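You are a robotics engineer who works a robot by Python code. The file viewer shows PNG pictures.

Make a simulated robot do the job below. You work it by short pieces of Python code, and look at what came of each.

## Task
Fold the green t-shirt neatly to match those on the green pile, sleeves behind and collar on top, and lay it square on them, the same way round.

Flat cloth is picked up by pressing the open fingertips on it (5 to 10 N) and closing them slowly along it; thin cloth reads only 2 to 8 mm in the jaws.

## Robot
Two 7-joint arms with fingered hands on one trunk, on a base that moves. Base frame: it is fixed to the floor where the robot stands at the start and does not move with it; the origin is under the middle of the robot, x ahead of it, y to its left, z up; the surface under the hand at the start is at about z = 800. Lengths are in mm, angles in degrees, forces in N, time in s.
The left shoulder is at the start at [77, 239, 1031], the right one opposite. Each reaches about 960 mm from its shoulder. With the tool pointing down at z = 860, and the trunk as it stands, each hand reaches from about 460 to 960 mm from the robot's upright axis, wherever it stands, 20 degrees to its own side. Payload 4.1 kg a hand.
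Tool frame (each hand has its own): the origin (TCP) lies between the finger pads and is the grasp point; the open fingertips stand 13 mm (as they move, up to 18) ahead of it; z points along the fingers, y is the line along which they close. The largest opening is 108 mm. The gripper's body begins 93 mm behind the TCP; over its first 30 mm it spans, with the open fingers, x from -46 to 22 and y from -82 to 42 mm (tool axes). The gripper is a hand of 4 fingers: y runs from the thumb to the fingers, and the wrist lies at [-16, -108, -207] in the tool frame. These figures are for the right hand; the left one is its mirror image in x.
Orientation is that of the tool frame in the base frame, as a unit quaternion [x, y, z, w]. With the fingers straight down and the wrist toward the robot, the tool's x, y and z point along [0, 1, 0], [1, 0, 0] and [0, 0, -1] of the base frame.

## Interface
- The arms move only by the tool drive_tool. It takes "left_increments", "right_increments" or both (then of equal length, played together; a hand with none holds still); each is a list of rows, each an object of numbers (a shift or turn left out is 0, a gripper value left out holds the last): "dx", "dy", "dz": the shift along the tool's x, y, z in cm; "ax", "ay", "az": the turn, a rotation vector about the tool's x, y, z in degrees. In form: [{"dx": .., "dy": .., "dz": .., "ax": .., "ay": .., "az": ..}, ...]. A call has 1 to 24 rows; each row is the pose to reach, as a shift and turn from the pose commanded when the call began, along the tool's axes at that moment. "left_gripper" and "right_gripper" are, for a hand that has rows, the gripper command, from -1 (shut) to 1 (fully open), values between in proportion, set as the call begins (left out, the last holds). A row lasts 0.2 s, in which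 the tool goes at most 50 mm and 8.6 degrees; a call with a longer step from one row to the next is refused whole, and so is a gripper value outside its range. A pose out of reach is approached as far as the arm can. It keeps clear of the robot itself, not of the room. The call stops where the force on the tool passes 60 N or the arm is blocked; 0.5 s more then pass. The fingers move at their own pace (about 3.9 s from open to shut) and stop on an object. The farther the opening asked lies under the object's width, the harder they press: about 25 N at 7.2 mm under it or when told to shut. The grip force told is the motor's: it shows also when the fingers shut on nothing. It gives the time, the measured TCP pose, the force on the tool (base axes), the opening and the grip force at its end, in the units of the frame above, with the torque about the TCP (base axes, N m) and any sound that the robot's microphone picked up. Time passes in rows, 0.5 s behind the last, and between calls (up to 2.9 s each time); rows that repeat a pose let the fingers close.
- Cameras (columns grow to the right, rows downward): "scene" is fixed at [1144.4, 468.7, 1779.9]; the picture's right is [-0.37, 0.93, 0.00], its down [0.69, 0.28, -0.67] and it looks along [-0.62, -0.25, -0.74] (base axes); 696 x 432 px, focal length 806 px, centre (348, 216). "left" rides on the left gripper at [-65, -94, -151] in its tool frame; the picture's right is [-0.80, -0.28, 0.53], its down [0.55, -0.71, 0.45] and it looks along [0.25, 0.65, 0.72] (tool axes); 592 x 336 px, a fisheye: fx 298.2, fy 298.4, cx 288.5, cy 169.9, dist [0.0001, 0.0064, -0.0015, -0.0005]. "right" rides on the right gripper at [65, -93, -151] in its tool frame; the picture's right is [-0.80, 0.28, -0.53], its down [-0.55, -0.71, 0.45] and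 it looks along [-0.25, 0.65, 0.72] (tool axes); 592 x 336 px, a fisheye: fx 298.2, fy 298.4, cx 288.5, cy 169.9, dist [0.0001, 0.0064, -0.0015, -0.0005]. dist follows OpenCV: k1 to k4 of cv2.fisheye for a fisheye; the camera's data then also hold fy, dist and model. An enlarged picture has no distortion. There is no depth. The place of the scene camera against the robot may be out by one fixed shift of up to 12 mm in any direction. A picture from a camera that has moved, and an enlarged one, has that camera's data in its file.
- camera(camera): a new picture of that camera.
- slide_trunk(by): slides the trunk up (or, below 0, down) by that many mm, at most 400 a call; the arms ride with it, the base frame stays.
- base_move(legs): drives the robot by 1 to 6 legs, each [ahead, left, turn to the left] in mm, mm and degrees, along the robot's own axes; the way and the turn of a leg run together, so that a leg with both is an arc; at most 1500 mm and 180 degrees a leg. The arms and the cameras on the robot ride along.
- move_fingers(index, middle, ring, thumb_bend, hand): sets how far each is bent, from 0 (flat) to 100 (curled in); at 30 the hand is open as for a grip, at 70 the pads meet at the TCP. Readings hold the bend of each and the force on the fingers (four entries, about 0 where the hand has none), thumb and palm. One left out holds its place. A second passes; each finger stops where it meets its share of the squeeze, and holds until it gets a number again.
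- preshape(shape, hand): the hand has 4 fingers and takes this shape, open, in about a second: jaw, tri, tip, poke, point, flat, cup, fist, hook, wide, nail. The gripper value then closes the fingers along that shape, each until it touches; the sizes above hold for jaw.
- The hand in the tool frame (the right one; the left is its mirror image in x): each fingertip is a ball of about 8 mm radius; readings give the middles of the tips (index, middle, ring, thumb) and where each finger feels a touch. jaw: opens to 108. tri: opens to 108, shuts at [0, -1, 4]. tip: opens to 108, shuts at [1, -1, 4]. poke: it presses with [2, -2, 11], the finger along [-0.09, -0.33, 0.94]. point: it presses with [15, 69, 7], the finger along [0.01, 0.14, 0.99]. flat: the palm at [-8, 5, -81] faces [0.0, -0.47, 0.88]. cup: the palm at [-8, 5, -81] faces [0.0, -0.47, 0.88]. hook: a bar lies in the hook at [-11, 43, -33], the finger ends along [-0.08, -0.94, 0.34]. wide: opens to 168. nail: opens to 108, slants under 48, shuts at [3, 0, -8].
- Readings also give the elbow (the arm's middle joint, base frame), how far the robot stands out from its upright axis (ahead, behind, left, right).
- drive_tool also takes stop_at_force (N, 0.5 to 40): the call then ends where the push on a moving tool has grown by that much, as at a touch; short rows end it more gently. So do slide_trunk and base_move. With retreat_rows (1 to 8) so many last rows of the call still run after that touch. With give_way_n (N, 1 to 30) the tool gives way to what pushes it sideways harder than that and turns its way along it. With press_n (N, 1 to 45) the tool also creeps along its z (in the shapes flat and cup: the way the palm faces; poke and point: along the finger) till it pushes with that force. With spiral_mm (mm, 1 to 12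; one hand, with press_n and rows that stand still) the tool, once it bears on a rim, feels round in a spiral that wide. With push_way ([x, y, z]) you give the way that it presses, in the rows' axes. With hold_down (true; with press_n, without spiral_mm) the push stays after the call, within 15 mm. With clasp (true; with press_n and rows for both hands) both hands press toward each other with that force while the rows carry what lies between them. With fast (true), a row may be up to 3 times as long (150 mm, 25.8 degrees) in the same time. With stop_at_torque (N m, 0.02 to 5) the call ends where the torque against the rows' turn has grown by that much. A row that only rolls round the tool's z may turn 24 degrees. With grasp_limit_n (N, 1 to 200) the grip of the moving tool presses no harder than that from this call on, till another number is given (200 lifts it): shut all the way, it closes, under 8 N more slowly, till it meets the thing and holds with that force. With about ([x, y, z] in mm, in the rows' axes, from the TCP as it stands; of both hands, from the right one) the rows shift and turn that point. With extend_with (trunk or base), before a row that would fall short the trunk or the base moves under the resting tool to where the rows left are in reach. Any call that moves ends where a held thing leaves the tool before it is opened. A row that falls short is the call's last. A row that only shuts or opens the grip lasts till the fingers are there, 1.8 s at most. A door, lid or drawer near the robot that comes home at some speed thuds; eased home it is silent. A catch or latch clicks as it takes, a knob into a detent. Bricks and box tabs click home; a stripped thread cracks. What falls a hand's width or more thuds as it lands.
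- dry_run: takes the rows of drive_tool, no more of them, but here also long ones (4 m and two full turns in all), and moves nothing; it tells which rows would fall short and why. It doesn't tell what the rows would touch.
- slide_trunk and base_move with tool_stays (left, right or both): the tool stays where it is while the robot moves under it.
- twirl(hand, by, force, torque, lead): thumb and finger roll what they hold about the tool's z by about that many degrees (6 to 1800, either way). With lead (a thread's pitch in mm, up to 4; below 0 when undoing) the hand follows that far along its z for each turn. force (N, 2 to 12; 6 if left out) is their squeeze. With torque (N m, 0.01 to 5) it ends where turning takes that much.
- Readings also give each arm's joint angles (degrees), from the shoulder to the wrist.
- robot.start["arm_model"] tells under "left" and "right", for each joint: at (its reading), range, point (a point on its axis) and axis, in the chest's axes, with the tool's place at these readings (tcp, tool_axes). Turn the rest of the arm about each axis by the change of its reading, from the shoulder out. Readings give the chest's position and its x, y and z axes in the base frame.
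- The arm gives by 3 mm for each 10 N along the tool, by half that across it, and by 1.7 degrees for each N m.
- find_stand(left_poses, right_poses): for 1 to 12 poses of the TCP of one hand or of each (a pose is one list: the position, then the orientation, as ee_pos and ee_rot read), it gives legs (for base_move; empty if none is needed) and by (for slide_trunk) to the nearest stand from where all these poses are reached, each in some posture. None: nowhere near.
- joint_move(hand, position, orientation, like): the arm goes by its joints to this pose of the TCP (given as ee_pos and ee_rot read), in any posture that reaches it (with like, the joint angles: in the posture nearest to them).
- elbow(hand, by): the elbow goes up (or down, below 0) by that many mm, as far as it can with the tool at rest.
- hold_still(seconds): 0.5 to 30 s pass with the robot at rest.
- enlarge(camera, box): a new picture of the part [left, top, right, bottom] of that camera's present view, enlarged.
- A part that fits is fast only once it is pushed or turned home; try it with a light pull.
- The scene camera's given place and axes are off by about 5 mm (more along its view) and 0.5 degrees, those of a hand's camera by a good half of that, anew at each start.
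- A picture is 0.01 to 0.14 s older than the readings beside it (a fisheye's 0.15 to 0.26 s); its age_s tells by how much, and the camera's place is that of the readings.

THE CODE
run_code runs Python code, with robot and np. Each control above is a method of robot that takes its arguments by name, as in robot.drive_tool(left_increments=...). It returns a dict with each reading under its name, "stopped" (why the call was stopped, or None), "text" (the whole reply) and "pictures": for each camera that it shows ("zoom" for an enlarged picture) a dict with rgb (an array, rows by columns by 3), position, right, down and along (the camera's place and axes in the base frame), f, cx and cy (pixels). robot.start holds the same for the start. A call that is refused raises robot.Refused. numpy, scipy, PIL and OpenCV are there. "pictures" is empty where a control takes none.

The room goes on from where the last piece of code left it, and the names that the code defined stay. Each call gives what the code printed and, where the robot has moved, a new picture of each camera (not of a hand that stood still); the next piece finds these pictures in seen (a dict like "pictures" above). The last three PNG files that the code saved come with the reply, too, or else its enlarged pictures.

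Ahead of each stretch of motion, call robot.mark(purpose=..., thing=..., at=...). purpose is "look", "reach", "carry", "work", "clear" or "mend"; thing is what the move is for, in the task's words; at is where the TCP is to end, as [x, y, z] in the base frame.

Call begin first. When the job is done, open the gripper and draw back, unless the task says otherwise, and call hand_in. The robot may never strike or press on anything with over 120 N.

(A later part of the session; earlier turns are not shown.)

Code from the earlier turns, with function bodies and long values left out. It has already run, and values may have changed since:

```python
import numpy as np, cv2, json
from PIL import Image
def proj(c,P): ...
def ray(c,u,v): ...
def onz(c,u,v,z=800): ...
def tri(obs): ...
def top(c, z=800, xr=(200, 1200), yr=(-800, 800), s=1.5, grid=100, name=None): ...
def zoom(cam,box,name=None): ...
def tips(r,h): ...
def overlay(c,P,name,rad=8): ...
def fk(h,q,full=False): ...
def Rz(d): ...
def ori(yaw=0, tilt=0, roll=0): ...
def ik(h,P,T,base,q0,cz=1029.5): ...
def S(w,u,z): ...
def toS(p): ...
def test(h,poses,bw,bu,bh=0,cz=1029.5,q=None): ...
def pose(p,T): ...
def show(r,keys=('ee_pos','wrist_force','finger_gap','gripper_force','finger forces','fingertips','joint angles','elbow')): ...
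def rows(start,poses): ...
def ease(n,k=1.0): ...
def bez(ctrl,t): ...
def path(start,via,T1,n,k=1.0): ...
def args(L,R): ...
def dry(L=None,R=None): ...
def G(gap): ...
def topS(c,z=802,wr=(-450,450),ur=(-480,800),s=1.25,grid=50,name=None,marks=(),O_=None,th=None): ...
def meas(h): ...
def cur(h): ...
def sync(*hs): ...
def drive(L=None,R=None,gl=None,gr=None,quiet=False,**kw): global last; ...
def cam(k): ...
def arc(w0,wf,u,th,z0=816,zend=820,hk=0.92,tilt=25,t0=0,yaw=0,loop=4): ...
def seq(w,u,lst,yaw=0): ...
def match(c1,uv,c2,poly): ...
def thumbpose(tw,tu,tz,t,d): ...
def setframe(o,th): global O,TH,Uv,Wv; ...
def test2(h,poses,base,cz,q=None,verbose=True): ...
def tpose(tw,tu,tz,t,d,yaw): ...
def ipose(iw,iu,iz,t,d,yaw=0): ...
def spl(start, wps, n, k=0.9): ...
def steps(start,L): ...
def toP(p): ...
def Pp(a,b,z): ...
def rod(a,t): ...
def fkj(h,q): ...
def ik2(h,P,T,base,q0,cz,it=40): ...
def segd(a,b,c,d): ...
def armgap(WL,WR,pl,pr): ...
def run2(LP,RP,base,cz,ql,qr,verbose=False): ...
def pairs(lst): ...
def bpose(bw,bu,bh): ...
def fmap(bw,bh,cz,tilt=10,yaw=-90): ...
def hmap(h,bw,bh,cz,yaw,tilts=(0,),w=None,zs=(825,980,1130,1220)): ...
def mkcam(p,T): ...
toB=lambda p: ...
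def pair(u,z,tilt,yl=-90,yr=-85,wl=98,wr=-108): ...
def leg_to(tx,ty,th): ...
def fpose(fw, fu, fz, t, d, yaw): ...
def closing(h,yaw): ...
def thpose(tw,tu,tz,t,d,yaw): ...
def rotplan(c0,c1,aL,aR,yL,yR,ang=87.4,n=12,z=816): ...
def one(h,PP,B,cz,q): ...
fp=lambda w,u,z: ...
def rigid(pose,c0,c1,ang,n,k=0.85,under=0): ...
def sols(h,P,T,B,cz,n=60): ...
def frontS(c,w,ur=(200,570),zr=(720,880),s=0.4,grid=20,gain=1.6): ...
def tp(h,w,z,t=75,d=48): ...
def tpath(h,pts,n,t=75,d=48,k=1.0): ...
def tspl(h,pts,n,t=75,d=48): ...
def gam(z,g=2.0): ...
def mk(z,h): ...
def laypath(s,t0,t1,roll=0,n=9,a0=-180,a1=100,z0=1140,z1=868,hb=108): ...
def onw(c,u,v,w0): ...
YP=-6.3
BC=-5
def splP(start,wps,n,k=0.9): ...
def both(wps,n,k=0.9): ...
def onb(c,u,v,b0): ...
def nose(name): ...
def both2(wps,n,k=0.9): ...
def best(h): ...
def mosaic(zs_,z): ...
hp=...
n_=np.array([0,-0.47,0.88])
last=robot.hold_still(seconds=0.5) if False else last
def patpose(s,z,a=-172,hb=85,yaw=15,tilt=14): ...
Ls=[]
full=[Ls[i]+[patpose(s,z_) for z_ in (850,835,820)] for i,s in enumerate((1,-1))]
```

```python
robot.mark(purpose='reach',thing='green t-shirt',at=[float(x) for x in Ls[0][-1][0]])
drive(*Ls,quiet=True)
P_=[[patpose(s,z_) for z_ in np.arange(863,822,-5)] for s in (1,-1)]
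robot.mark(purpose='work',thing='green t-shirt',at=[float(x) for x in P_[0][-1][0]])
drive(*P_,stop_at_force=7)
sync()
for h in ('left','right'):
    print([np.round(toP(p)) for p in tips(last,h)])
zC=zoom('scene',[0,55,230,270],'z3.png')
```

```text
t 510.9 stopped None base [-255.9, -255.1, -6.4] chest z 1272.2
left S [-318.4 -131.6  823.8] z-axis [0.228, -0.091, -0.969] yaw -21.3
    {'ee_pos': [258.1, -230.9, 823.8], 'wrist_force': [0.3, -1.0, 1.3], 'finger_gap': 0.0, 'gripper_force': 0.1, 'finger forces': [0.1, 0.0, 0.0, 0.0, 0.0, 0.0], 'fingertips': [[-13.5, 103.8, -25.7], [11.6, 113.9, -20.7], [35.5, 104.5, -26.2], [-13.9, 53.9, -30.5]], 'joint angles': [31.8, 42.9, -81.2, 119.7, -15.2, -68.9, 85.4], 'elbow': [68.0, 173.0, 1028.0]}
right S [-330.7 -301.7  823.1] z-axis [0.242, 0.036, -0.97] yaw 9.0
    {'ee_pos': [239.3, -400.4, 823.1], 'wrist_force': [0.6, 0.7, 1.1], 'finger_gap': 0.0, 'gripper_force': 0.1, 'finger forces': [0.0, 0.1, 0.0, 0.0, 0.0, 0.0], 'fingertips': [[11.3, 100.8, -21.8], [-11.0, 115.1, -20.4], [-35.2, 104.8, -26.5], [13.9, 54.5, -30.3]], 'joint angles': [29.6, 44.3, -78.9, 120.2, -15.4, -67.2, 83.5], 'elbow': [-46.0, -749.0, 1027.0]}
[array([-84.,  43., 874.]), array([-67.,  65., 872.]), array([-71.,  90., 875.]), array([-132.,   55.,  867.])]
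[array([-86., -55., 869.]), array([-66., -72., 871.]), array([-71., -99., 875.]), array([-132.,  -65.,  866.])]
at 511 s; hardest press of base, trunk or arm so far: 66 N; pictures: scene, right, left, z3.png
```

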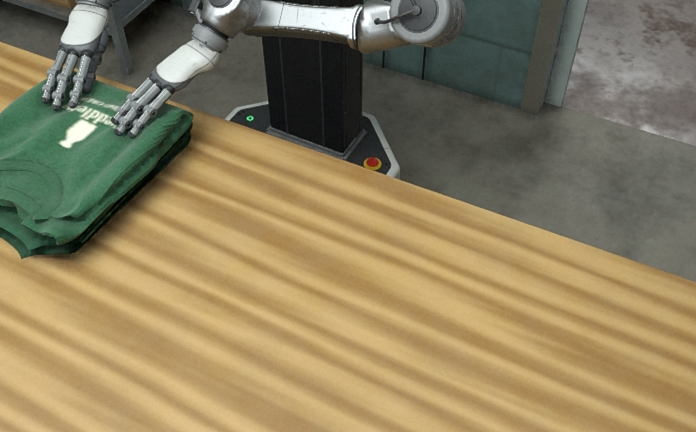

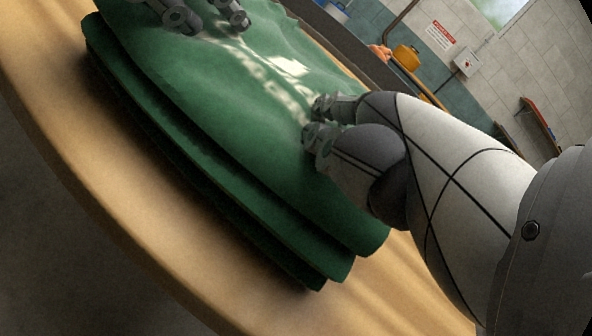

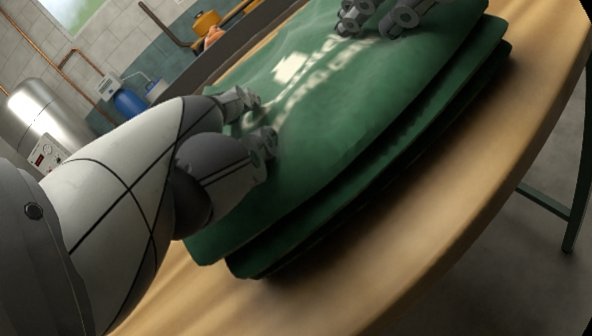

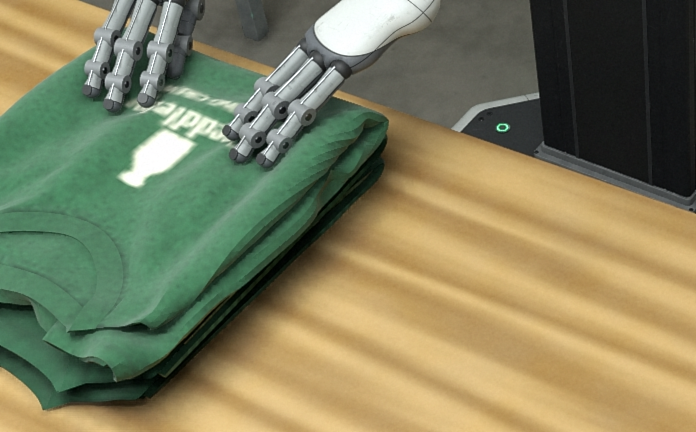

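```python
P_=[[patpose(s,z_) for z_ in np.arange(820,806,-3)] for s in (1,-1)]
robot.mark(purpose='work',thing='green t-shirt',at=[float(x) for x in P_[0][-1][0]])
drive(*P_,stop_at_force=6)
sync()
for h in ('left','right'):
    print([np.round(toP(p)) for p in tips(last,h)])
U=[]
for h,s in (('left',1),('right',-1)):
    p0=cur(h)[0]
    U.append(path(cur(h),[p0+[0,0,90],Pp(-215,BC+s*125,945)],ori(YP-s*6,0),10))
print(robot.dry_run(**args(*U))['text'])
robot.mark(purpose='clear',thing='green t-shirt',at=[float(x) for x in U[0][-1][0]])
drive(*U)
zC=zoom('scene',[0,55,230,270],'z3.png')
zA=zoom('left',[200,0,560,260],'z1.png'); zB=zoom('right',[30,0,390,260],'z2.png')
```

```text
t 512.7 stopped stopped in row 5 (left hand): the force on the tool changed by as much as was asked; the commanded pose now lies on the row's line, as far along as the tool got base [-255.9, -255.1, -6.4] chest z 1272.2
left S [-318.6 -132.4  813.1] z-axis [0.234, -0.093, -0.968] yaw -21.4
    {'ee_pos': [257.9, -231.6, 813.1], 'wrist_force': [0.6, 0.4, 5.0], 'finger_gap': 0.0, 'gripper_force': 0.1, 'finger forces': [0.1, 0.0, 0.0, 0.0, 0.0, 0.0], 'fingertips': [[-13.5, 103.8, -25.7], [10.6, 114.8, -20.6], [34.8, 105.8, -26.3], [-15.3, 54.6, -32.0]], 'joint angles': [30.8, 42.3, -81.1, 117.8, -16.7, -67.4, 85.7], 'elbow': [63.0, 171.0, 1022.0]}
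right S [-330.5 -300.8  813.4] z-axis [0.254, 0.04, -0.966] yaw 8.5
    {'ee_pos': [239.6, -399.5, 813.4], 'wrist_force': [0.5, 1.3, 4.0], 'finger_gap': 103.7, 'gripper_force': 0.0, 'finger forces': [0.1, 0.0, 0.1, 0.0, 0.1, 0.0], 'fingertips': [[12.7, 104.7, -28.5], [-11.0, 115.1, -20.4], [-35.2, 104.8, -26.5], [14.1, 53.8, -31.3]], 'joint angles': [29.0, 43.7, -79.5, 118.2, -17.4, -66.1, 85.1], 'elbow': [-49.0, -746.0, 1022.0]}
[array([-85.,  42., 864.]), array([-67.,  63., 862.]), array([-71.,  89., 865.]), array([-133.,   53.,  858.])]
[array([-84., -53., 868.]), array([-66., -73., 863.]), array([-71., -99., 866.]), array([-133.,  -65.,  858.])]
every row is in reach
left fingertips at the last pose, as now bent (base frame): [[321.0, -222.0, 968.0], [337.0, -201.0, 963.0], [333.0, -175.0, 968.0], [272.0, -212.0, 974.0]]
right fingertips at the last pose, as now bent (base frame): [[298.0, -422.0, 969.0], [308.0, -446.0, 963.0], [298.0, -470.0, 968.0], [248.0, -421.0, 974.0]]
t 515.8 stopped None base [-255.9, -255.1, -6.4] chest z 1272.7
left S [-356.7  -89.2  944. ] z-axis [-0.011, 0.007, -1.0] yaw -12.5
    {'ee_pos': [221.5, -187.0, 944.0], 'wrist_force': [0.5, -1.4, -1.0], 'finger_gap': 0.0, 'gripper_force': 0.0, 'finger forces': [0.0, 0.0, 0.0, 0.1, 0.1, 0.0], 'fingertips': [[-13.5, 103.8, -25.7], [10.8, 114.2, -21.0], [34.8, 105.8, -26.3], [-14.1, 53.8, -29.8]], 'joint angles': [40.4, 47.7, -70.3, 142.9, 16.6, -97.0, 84.5], 'elbow': [111.0, 184.0, 1084.0]}
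right S [-375.2 -337.9  943.9] z-axis [-0.014, -0.006, -1.0] yaw -0.3
    {'ee_pos': [193.5, -434.8, 943.9], 'wrist_force': [0.8, 1.0, -0.2], 'finger_gap': 103.7, 'gripper_force': 0.1, 'finger forces': [0.0, 0.0, 0.0, 0.0, 0.1, 0.1], 'fingertips': [[12.5, 104.0, -27.0], [-11.0, 115.1, -20.4], [-35.2, 104.8, -26.5], [13.8, 54.4, -29.4]], 'joint angles': [39.3, 49.8, -69.4, 143.7, 16.6, -95.9, 83.9], 'elbow': [-3.0, -771.0, 1088.0]}
at 516 s; hardest press of base, trunk or arm so far: 66 N; pictures: scene, right, left, z3.png, z1.png, z2.png
```

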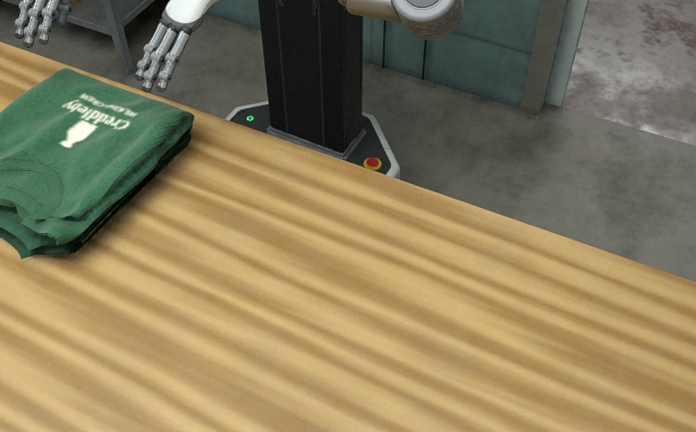

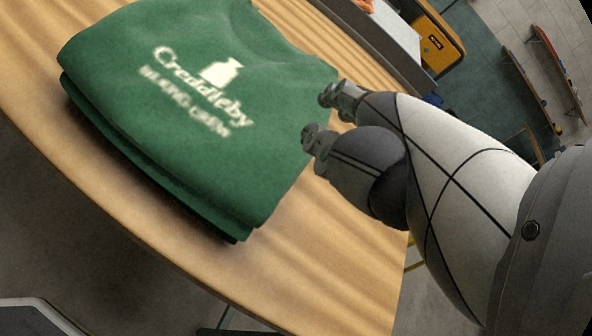

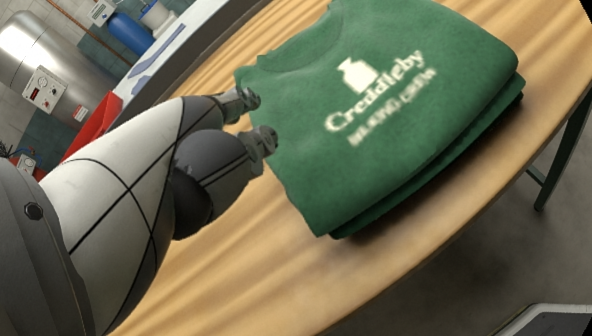

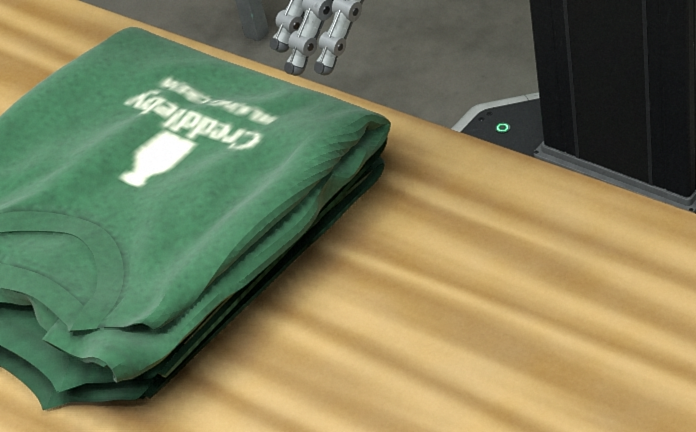

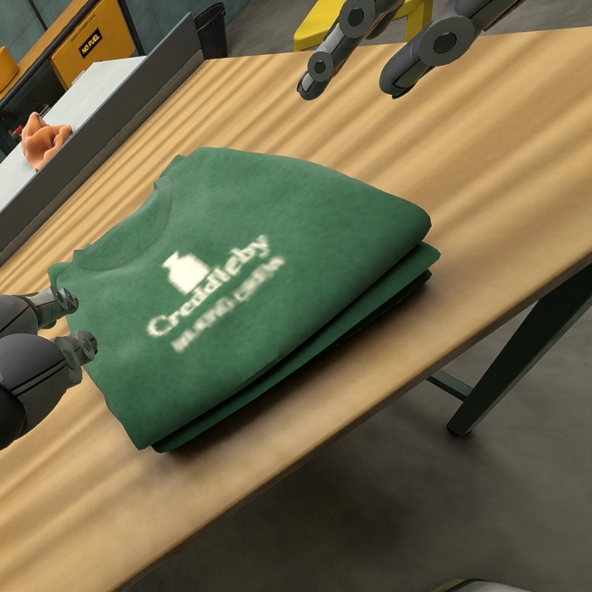

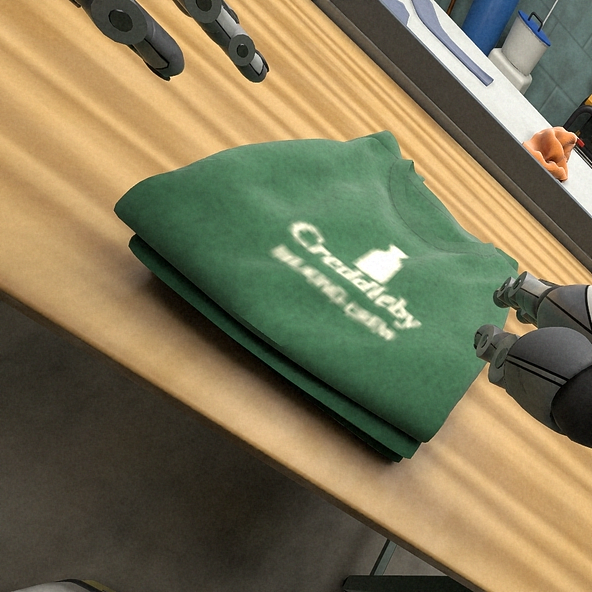

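```python
def hmap2(zl,zr,name):
    zz=np.arange(845,902,1.0); sc=[]
    for z_ in zz:
        A,ma=mosaic(zl,z_); B,mb=mosaic(zr,z_)
        A=hp(A);B=hp(B); m=cv2.erode((ma&mb).astype(np.float32),np.ones((13,13)))
        sc.append(cv2.GaussianBlur(A*B*m,(0,0),8))
    sc=np.array(sc); H=zz[sc.argmax(0)]; Q=sc.max(0)
    print('b:   ',' '.join('%4d'%(160-j) for j in range(30,310,20)))
    for i in range(60,370,20):
        print('a%4d'%(180-i),' '.join(('%4d'%H[i,j]) if Q[i,j]>0.2 else '   .' for j in range(30,310,20)))
    vis=cv2.applyColorMap(((H-840)/65*255).astype(np.uint8),cv2.COLORMAP_TURBO)[...,::-1].copy(); vis[Q<0.2]=0
    Image.fromarray(np.hstack([vis,np.repeat(mosaic(zr,872)[0][...,None],3,2).astype(np.uint8)])).resize((1320,760)).save(name)
zl=[zoom('left',[230,0,530,250])]; zr=[zoom('right',[50,0,350,250])]
Image.fromarray(np.hstack([zl[0]['rgb'],zr[0]['rgb']])).save('lr.png')
hmap2(zl,zr,'hm.png')
for k,(a,b) in {'foldL':((139,449),(114,209)),'pileL':((153,449),(131,243)),'foldR':((431,222),(424,442)),'pileR':((440,255),(409,459)),'pileR2':((432,276),(398,463))}.items():
    p,e=tri([(zA,*a),(zB,*b)]); print(k,np.round(toP(p)),e)
```

```text
b:     130  110   90   70   50   30   10  -10  -30  -50  -70  -90 -110 -130
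a 120  869    .    .    .    .    .  883  882  880  893  866  884  886  884
a 100  863    .    .  866    .    .  894  892  854  901  890  889  896  893
a  80    .    .    .  859  861    .  901  901  901  880  901  897  901  901
a  60    .    .    .  860  852  846    .    .    .  886    .    .    .    .
a  40  856  859    .    .  856  850    .    .  875  878    .  874    .    .
a  20    .    .    .    .  899  855    .    .  876  879  878  879    .    .
a   0    .    .    .    .  849    .    .    .    .    .    .    .    .    .
a -20    .  881    .    .    .    .    .  885    .    .  884    .    .    .
a -40    .    .    .    .    .  883  868  869  870    .  891  888    .  890
a -60  882    .    .    .    .    .  866  870  871    .    .    .    .  894
a -80  884  855  863    .  889    .  869  872  872  872    .    .    .    .
a-100  882    .  884  876  872  850    .  872  872  853  873  900  855    .
a-120  881    .  890    .  870  872  856  869  871  871    .    .    .    .
a-140  878  854    .    .  873  892  891  884  888  879    .  852    .  874
a-160  879    .  897  864  869  896  890  900  901  883  856  854  871  873
a-180  866    .    .  884  887  883  889  870    .    .  899  890    .  867
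foldL [-182.  131.  861.] [array([-1.3, -2. ]), array([-2.7,  1.9])]
pileL [-178.  126.  834.] [array([0.1, 0.1]), array([ 0.1, -0.1])]
foldR [-181. -133.  866.] [array([0.4, 0.3]), array([ 0.3, -0.3])]
pileR [-189. -136.  838.] [array([-1.9, -1.6]), array([-1.2,  1.7])]
pileR2 [-189. -134.  818.] [array([-2.4, -2. ]), array([-1.6,  2.1])]
at 516 s; hardest press of base, trunk or arm so far: 66 N; pictures: lr.png, hm.png
```

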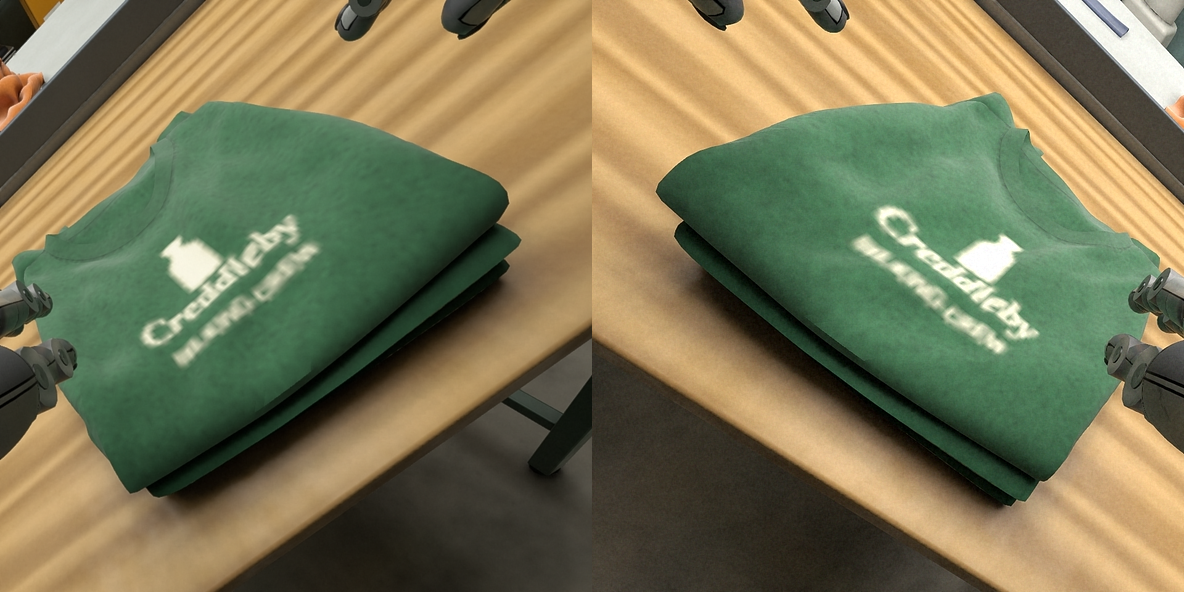

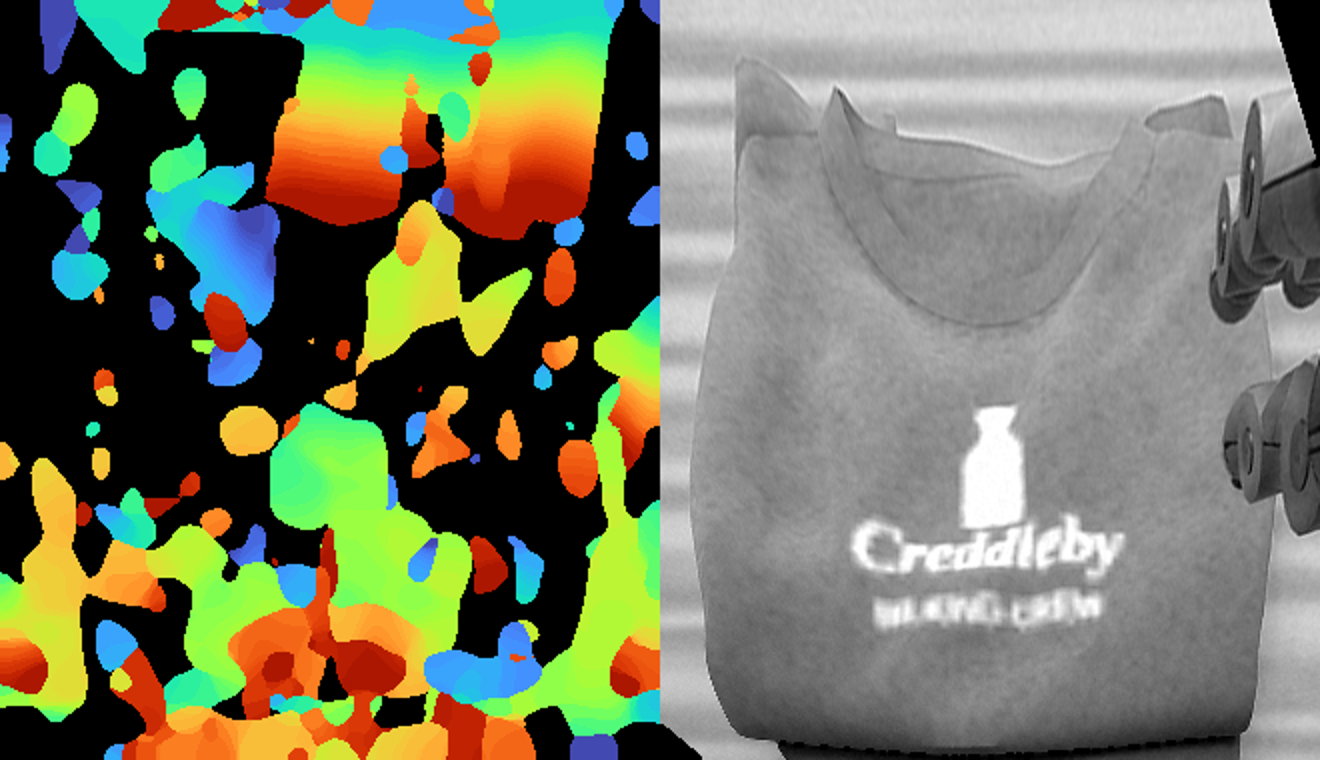

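```python
kw=dict(a=-155,hb=112,yaw=6,tilt=12)
Ls=[]
for h,s in (('left',1),('right',-1)):
    p,T=patpose(s,866,**kw)
    Ls.append(path(cur(h),[p+[0,0,45],p],T,7))
P_=[[patpose(s,z_,**kw) for z_ in np.arange(861,812,-4)] for s in (1,-1)]
print(robot.dry_run(**args(Ls[0]+P_[0],Ls[1]+P_[1]))['text'])
robot.mark(purpose='reach',thing='green t-shirt',at=[float(x) for x in Ls[0][-1][0]])
drive(*Ls,quiet=True)
robot.mark(purpose='work',thing='green t-shirt',at=[float(x) for x in P_[0][-1][0]])
drive(*P_,stop_at_force=6)
sync()
for h in ('left','right'):
    print([np.round(toP(p)) for p in tips(last,h)])
U=[]
for h,s in (('left',1),('right',-1)):
    p0=cur(h)[0]
    U.append(path(cur(h),[p0+[0,0,110],Pp(-205,BC+s*150,985)],ori(YP,-22),11))
t_=robot.dry_run(**args(*U))['text']; print(t_)
if t_.startswith('every row'):
    robot.mark(purpose='clear',thing='green t-shirt',at=[float(x) for x in U[0][-1][0]])
    drive(*U)
zC=zoom('scene',[0,55,230,270],'z3.png')
zA=zoom('left',[230,0,540,220],'z1.png'); zB=zoom('right',[40,0,370,220],'z2.png')
```

```text
every row is in reach
left fingertips at the last pose, as now bent (base frame): [[370.0, -239.0, 857.0], [386.0, -218.0, 854.0], [382.0, -193.0, 857.0], [321.0, -229.0, 851.0]]
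right fingertips at the last pose, as now bent (base frame): [[349.0, -417.0, 857.0], [361.0, -441.0, 854.0], [350.0, -465.0, 857.0], [299.0, -415.0, 851.0]]
t 520.8 stopped stopped in row 13 (left hand): the force on the tool changed by as much as was asked; the commanded pose now lies on the row's line, as far along as the tool got base [-255.9, -255.1, -6.4] chest z 1272.4
left S [-299.1 -106.   816.9] z-axis [0.198, -0.04, -0.979] yaw -12.3
    {'ee_pos': [278.4, -206.0, 816.9], 'wrist_force': [0.5, 0.3, 3.3], 'finger_gap': 0.0, 'gripper_force': 0.0, 'finger forces': [0.0, 0.0, 0.1, 0.0, 0.1, 0.1], 'fingertips': [[-13.5, 103.8, -25.7], [11.6, 115.4, -21.6], [35.4, 104.5, -25.7], [-15.3, 54.9, -31.6]], 'joint angles': [31.5, 42.3, -78.4, 118.0, -11.2, -74.5, 88.0], 'elbow': [69.0, 170.0, 1025.0]}
right S [-316.2 -329.8  817.1] z-axis [0.198, -0.002, -0.98] yaw -0.2
    {'ee_pos': [252.7, -429.0, 817.1], 'wrist_force': [0.7, 0.6, 4.1], 'finger_gap': 103.7, 'gripper_force': 0.0, 'finger forces': [0.0, 0.0, 0.0, 0.0, 0.0, 0.0], 'fingertips': [[12.5, 104.0, -27.0], [-11.0, 115.1, -20.4], [-35.1, 106.3, -27.0], [14.8, 55.1, -31.8]], 'joint angles': [29.6, 43.8, -76.4, 118.8, -11.2, -73.1, 86.5], 'elbow': [-44.0, -746.0, 1026.0]}
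[array([-60.,  84., 863.]), array([-45., 108., 861.]), array([-55., 132., 863.]), array([-109.,   87.,  859.])]
[array([-60., -94., 864.]), array([ -46., -116.,  860.]), array([ -53., -141.,  865.]), array([-109.,  -97.,  859.])]
every row is in reach
left fingertips at the last pose, as now bent (base frame): [[338.0, -187.0, 969.0], [348.0, -163.0, 960.0], [344.0, -139.0, 968.0], [293.0, -183.0, 993.0]]
right fingertips at the last pose, as now bent (base frame): [[307.0, -459.0, 969.0], [312.0, -484.0, 960.0], [303.0, -507.0, 968.0], [262.0, -453.0, 992.0]]
t 523.9 stopped None base [-255.9, -255.1, -6.4] chest z 1272.3
left S [-345.7  -64.8  984.5] z-axis [-0.377, 0.045, -0.925] yaw -6.4
    {'ee_pos': [233.4, -163.1, 984.5], 'wrist_force': [2.2, 0.7, -2.9], 'finger_gap': 0.0, 'gripper_force': 0.0, 'finger forces': [0.1, 0.0, 0.0, 0.0, 0.1, 0.0], 'fingertips': [[-13.5, 103.8, -25.7], [11.6, 115.4, -21.6], [35.4, 104.5, -25.7], [-13.7, 54.2, -29.7]], 'joint angles': [49.3, 50.7, -55.4, 137.6, 57.2, -101.7, 85.8], 'elbow': [147.0, 184.0, 1141.0]}
right S [-368.5 -363.1  983.9] z-axis [-0.381, 0.037, -0.924] yaw -6.2
    {'ee_pos': [199.2, -460.3, 983.9], 'wrist_force': [2.0, 0.3, -1.2], 'finger_gap': 103.7, 'gripper_force': 0.1, 'finger forces': [0.0, 0.0, 0.0, 0.0, 0.0, 0.1], 'fingertips': [[12.5, 104.0, -27.0], [-10.9, 113.5, -21.1], [-35.0, 106.3, -25.3], [13.8, 52.9, -29.6]], 'joint angles': [47.8, 52.2, -54.0, 138.1, 57.4, -101.4, 84.3], 'elbow': [32.0, -776.0, 1141.0]}
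at 524 s; hardest press of base, trunk or arm so far: 66 N; pictures: scene, right, left, z3.png, z1.png, z2.png
```

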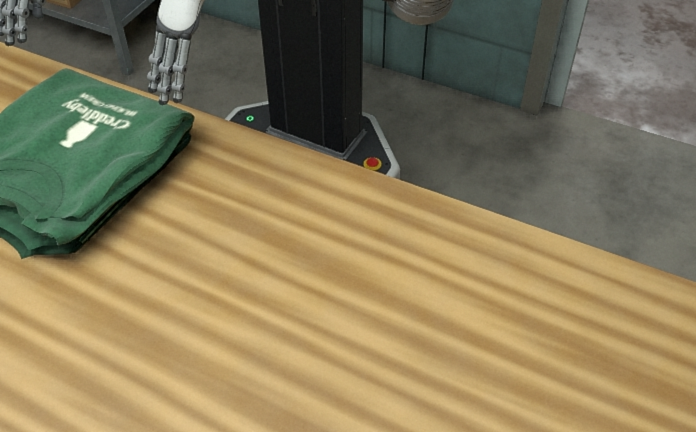

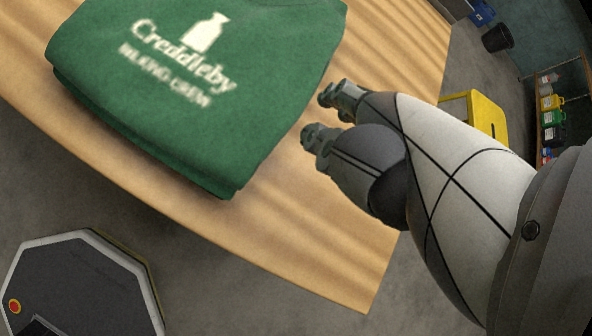

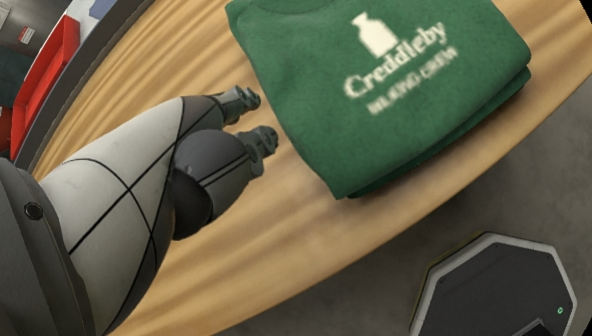

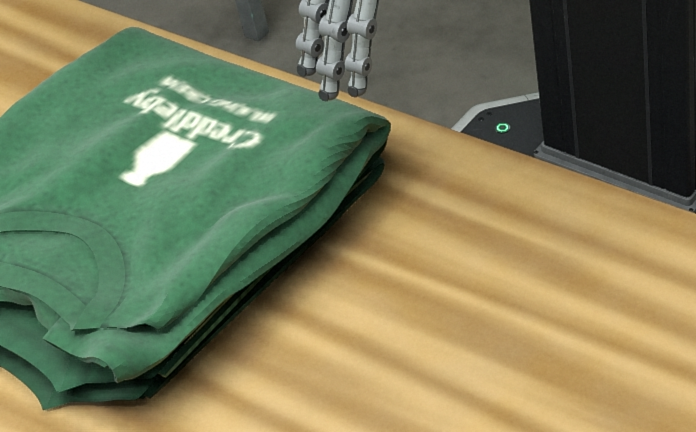

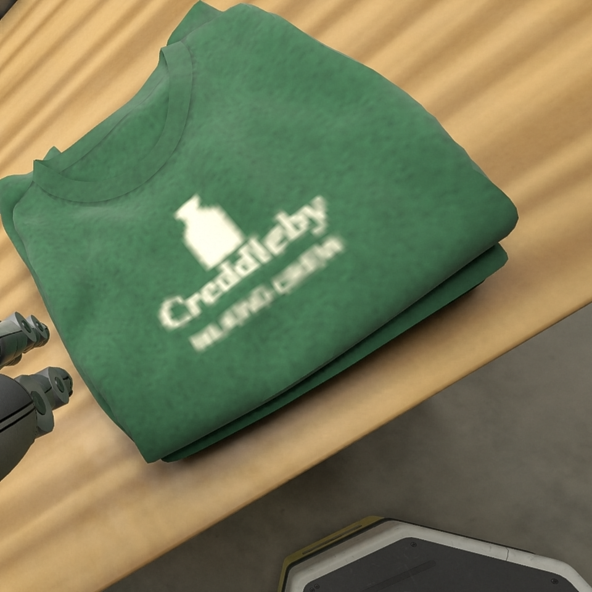

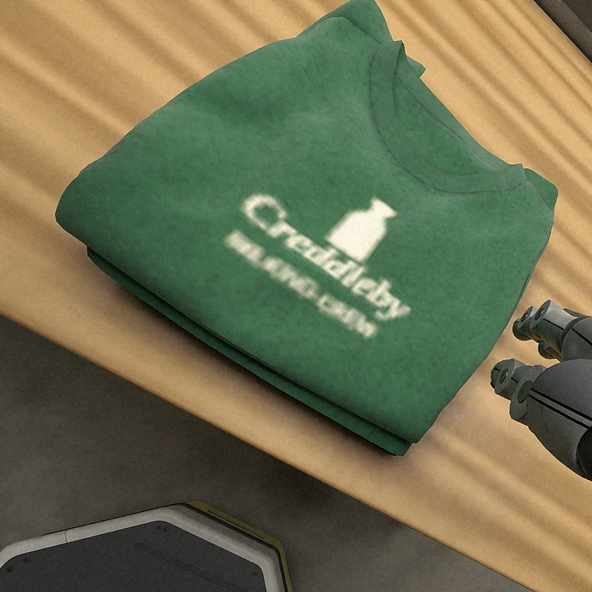

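```python
hmap2([zA],[zB],'hm.png')
d=Rz(-6.4)@np.array([-130,0,0])
robot.mark(purpose='clear',thing='green t-shirt',at=[float(x) for x in cur('left')[0]+d])
last=robot.preshape(shape='jaw',hand='left'); last=robot.preshape(shape='jaw',hand='right')
last=robot.base_move(legs=[[-130,0,0]]); sync(); show(last)
zC=zoom('scene',[0,55,230,270],'z3.png')
c=cam('scene'); s0=robot.start['pictures']['scene']
Image.fromarray(np.hstack([s0['rgb'][55:275,:230],c['rgb'][55:275,:230]])).resize((1380,660),Image.LANCZOS).save('cmp.png')
```

```text
b:     130  110   90   70   50   30   10  -10  -30  -50  -70  -90 -110 -130
a 120    .    .  871  894  900  901  901  901  901  901  867  871  869    .
a 100    .  875  872  872  869  870  872  872  871  871  872  874  873    .
a  80  860  874  871  868  866  868  870  873  872  875  875  874  874    .
a  60  861  876  870  866  863  865  866  869  871  875  877  873  876  879
a  40  867  877  871  868  863  864  867  868  870  875  874  873  877  879
a  20  874  878  872  871  871  867  867  868  871  876  874  875  877  879
a   0  875  881  873  874  875  873  869  869  875  878  876  875  876  877
a -20  875  880  873  876  877  875  869  870  880  880  876  875  878  883
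a -40  874  877  874  876  878  873  869  872  880  881  876  875  877  881
a -60  874  876  874  876  878  871  868  874  876  881  875  877  879  882
a -80    .  879  878  877  877  871  870  873  874  877  876  877  880  883
a-100    .  884  879  877  876  873  873  873  874  878  878  879  880    .
a-120  871  885  878  877  876  874  875  873  874  877  877  877  877  879
a-140  874  884  880  878  877  895  893  901  893  878  878  875  876  877
a-160  877  854  879  877  873  871  867  868  871  847  875  875  876  876
a-180  845  845  845  871  901  890  867  901  876  889  901  895  879  873
t 527.6 stopped None base [-384.8, -240.3, -6.5] chest z 1272.3
left S [-475.7  -55.4  983.9] z-axis [-0.377, 0.045, -0.925] yaw -6.4
    {'ee_pos': [103.9, -148.7, 983.9], 'wrist_force': [2.5, 0.7, -1.1], 'finger_gap': 105.3, 'gripper_force': 0.0, 'finger forces': [0.0, 0.1, 0.0, 0.1, 0.1, 0.1], 'fingertips': [[-8.9, 61.0, 3.8], [9.8, 61.8, 3.6], [28.0, 62.6, 0.2], [7.2, -60.3, 0.9]], 'joint angles': [49.3, 50.7, -55.4, 137.5, 57.1, -101.7, 85.7], 'elbow': [17.0, 198.0, 1141.0]}
right S [-498.  -354.3  983.7] z-axis [-0.381, 0.037, -0.924] yaw -6.2
    {'ee_pos': [70.1, -446.5, 983.7], 'wrist_force': [0.6, -0.6, 0.1], 'finger_gap': 105.6, 'gripper_force': 0.0, 'finger forces': [0.0, 0.1, 0.0, 0.0, 0.1, 0.0], 'fingertips': [[9.5, 59.2, 5.0], [-10.0, 61.9, 4.3], [-27.8, 62.5, 0.1], [-6.5, -61.0, 2.1]], 'joint angles': [47.8, 52.3, -54.0, 138.0, 57.4, -101.3, 84.2], 'elbow': [-98.0, -762.0, 1141.0]}
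at 528 s; hardest press of base, trunk or arm so far: 66 N; pictures: scene, right, left, hm.png, z3.png, cmp.png
```

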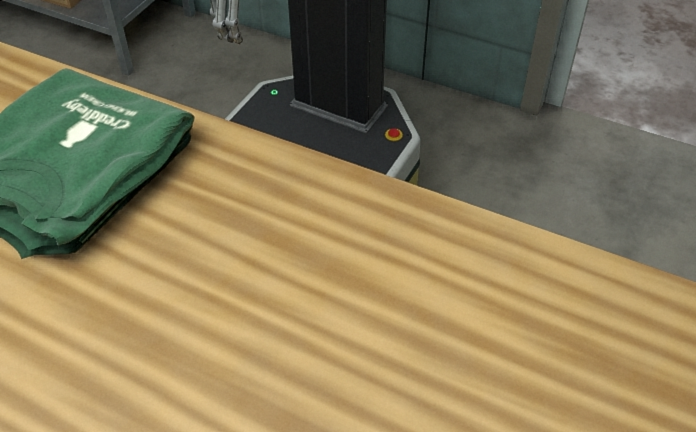

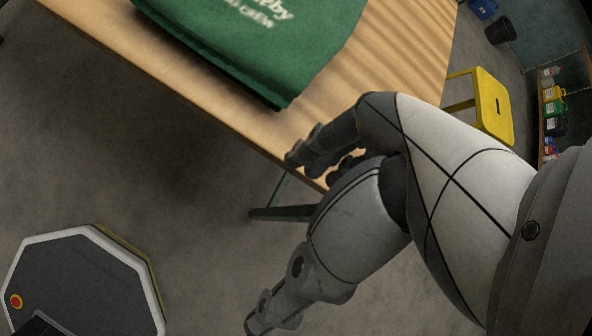

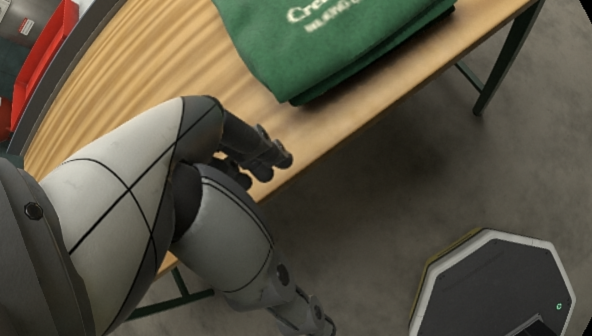

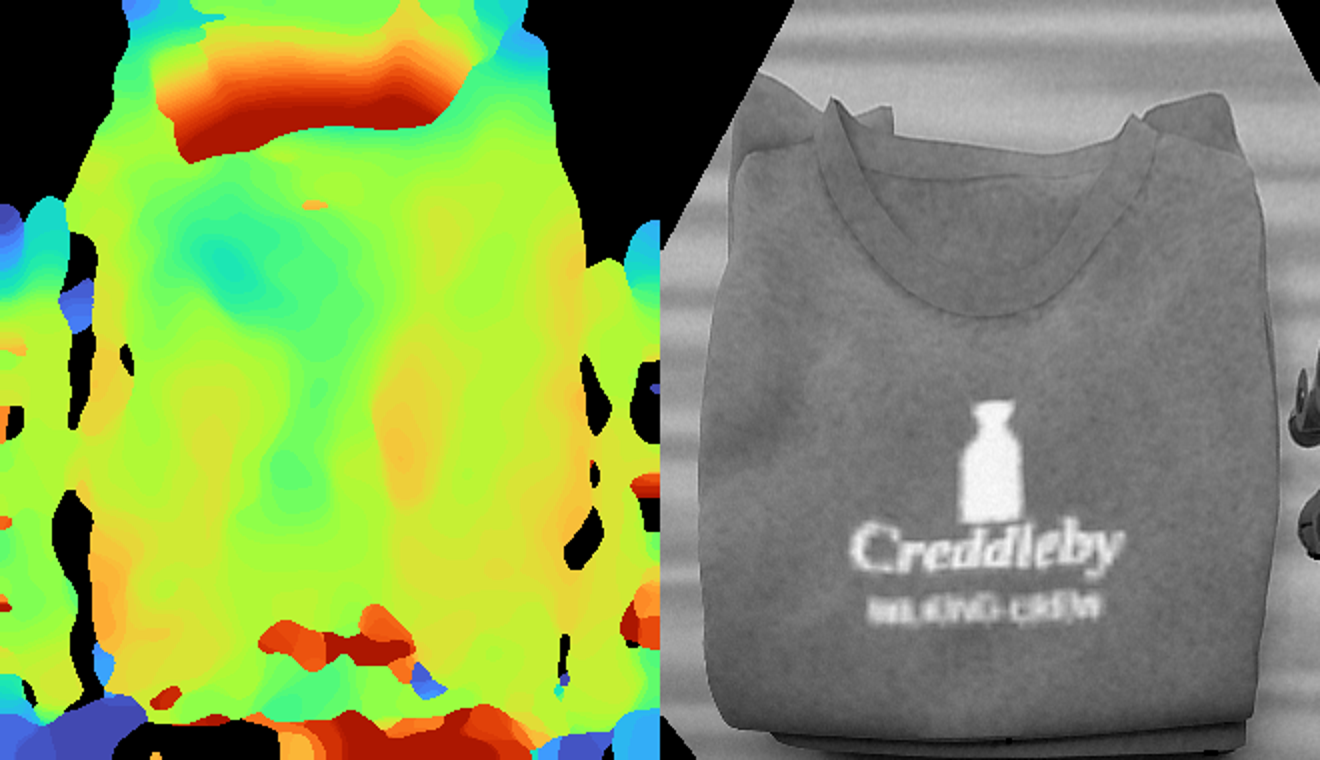

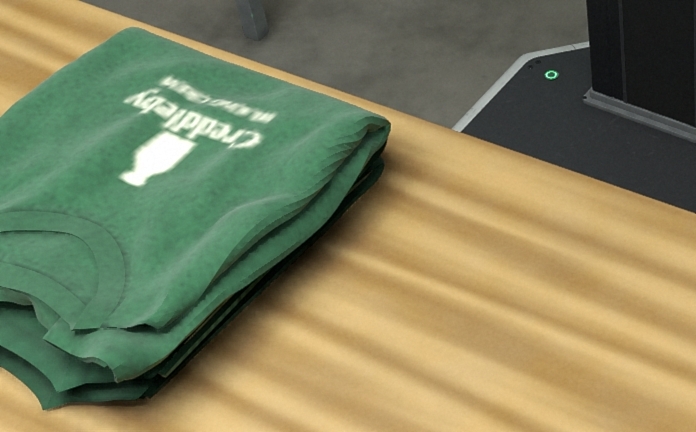

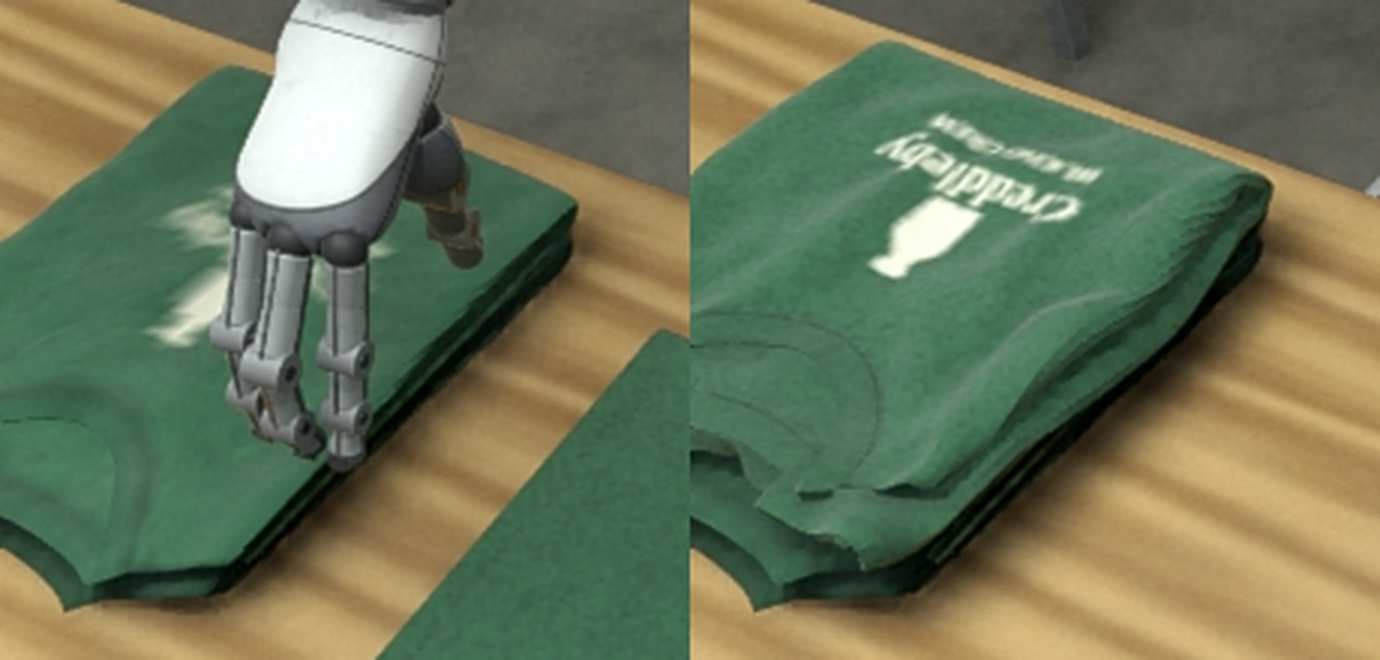

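Request:
hand_in()

```text
Handed in.
```

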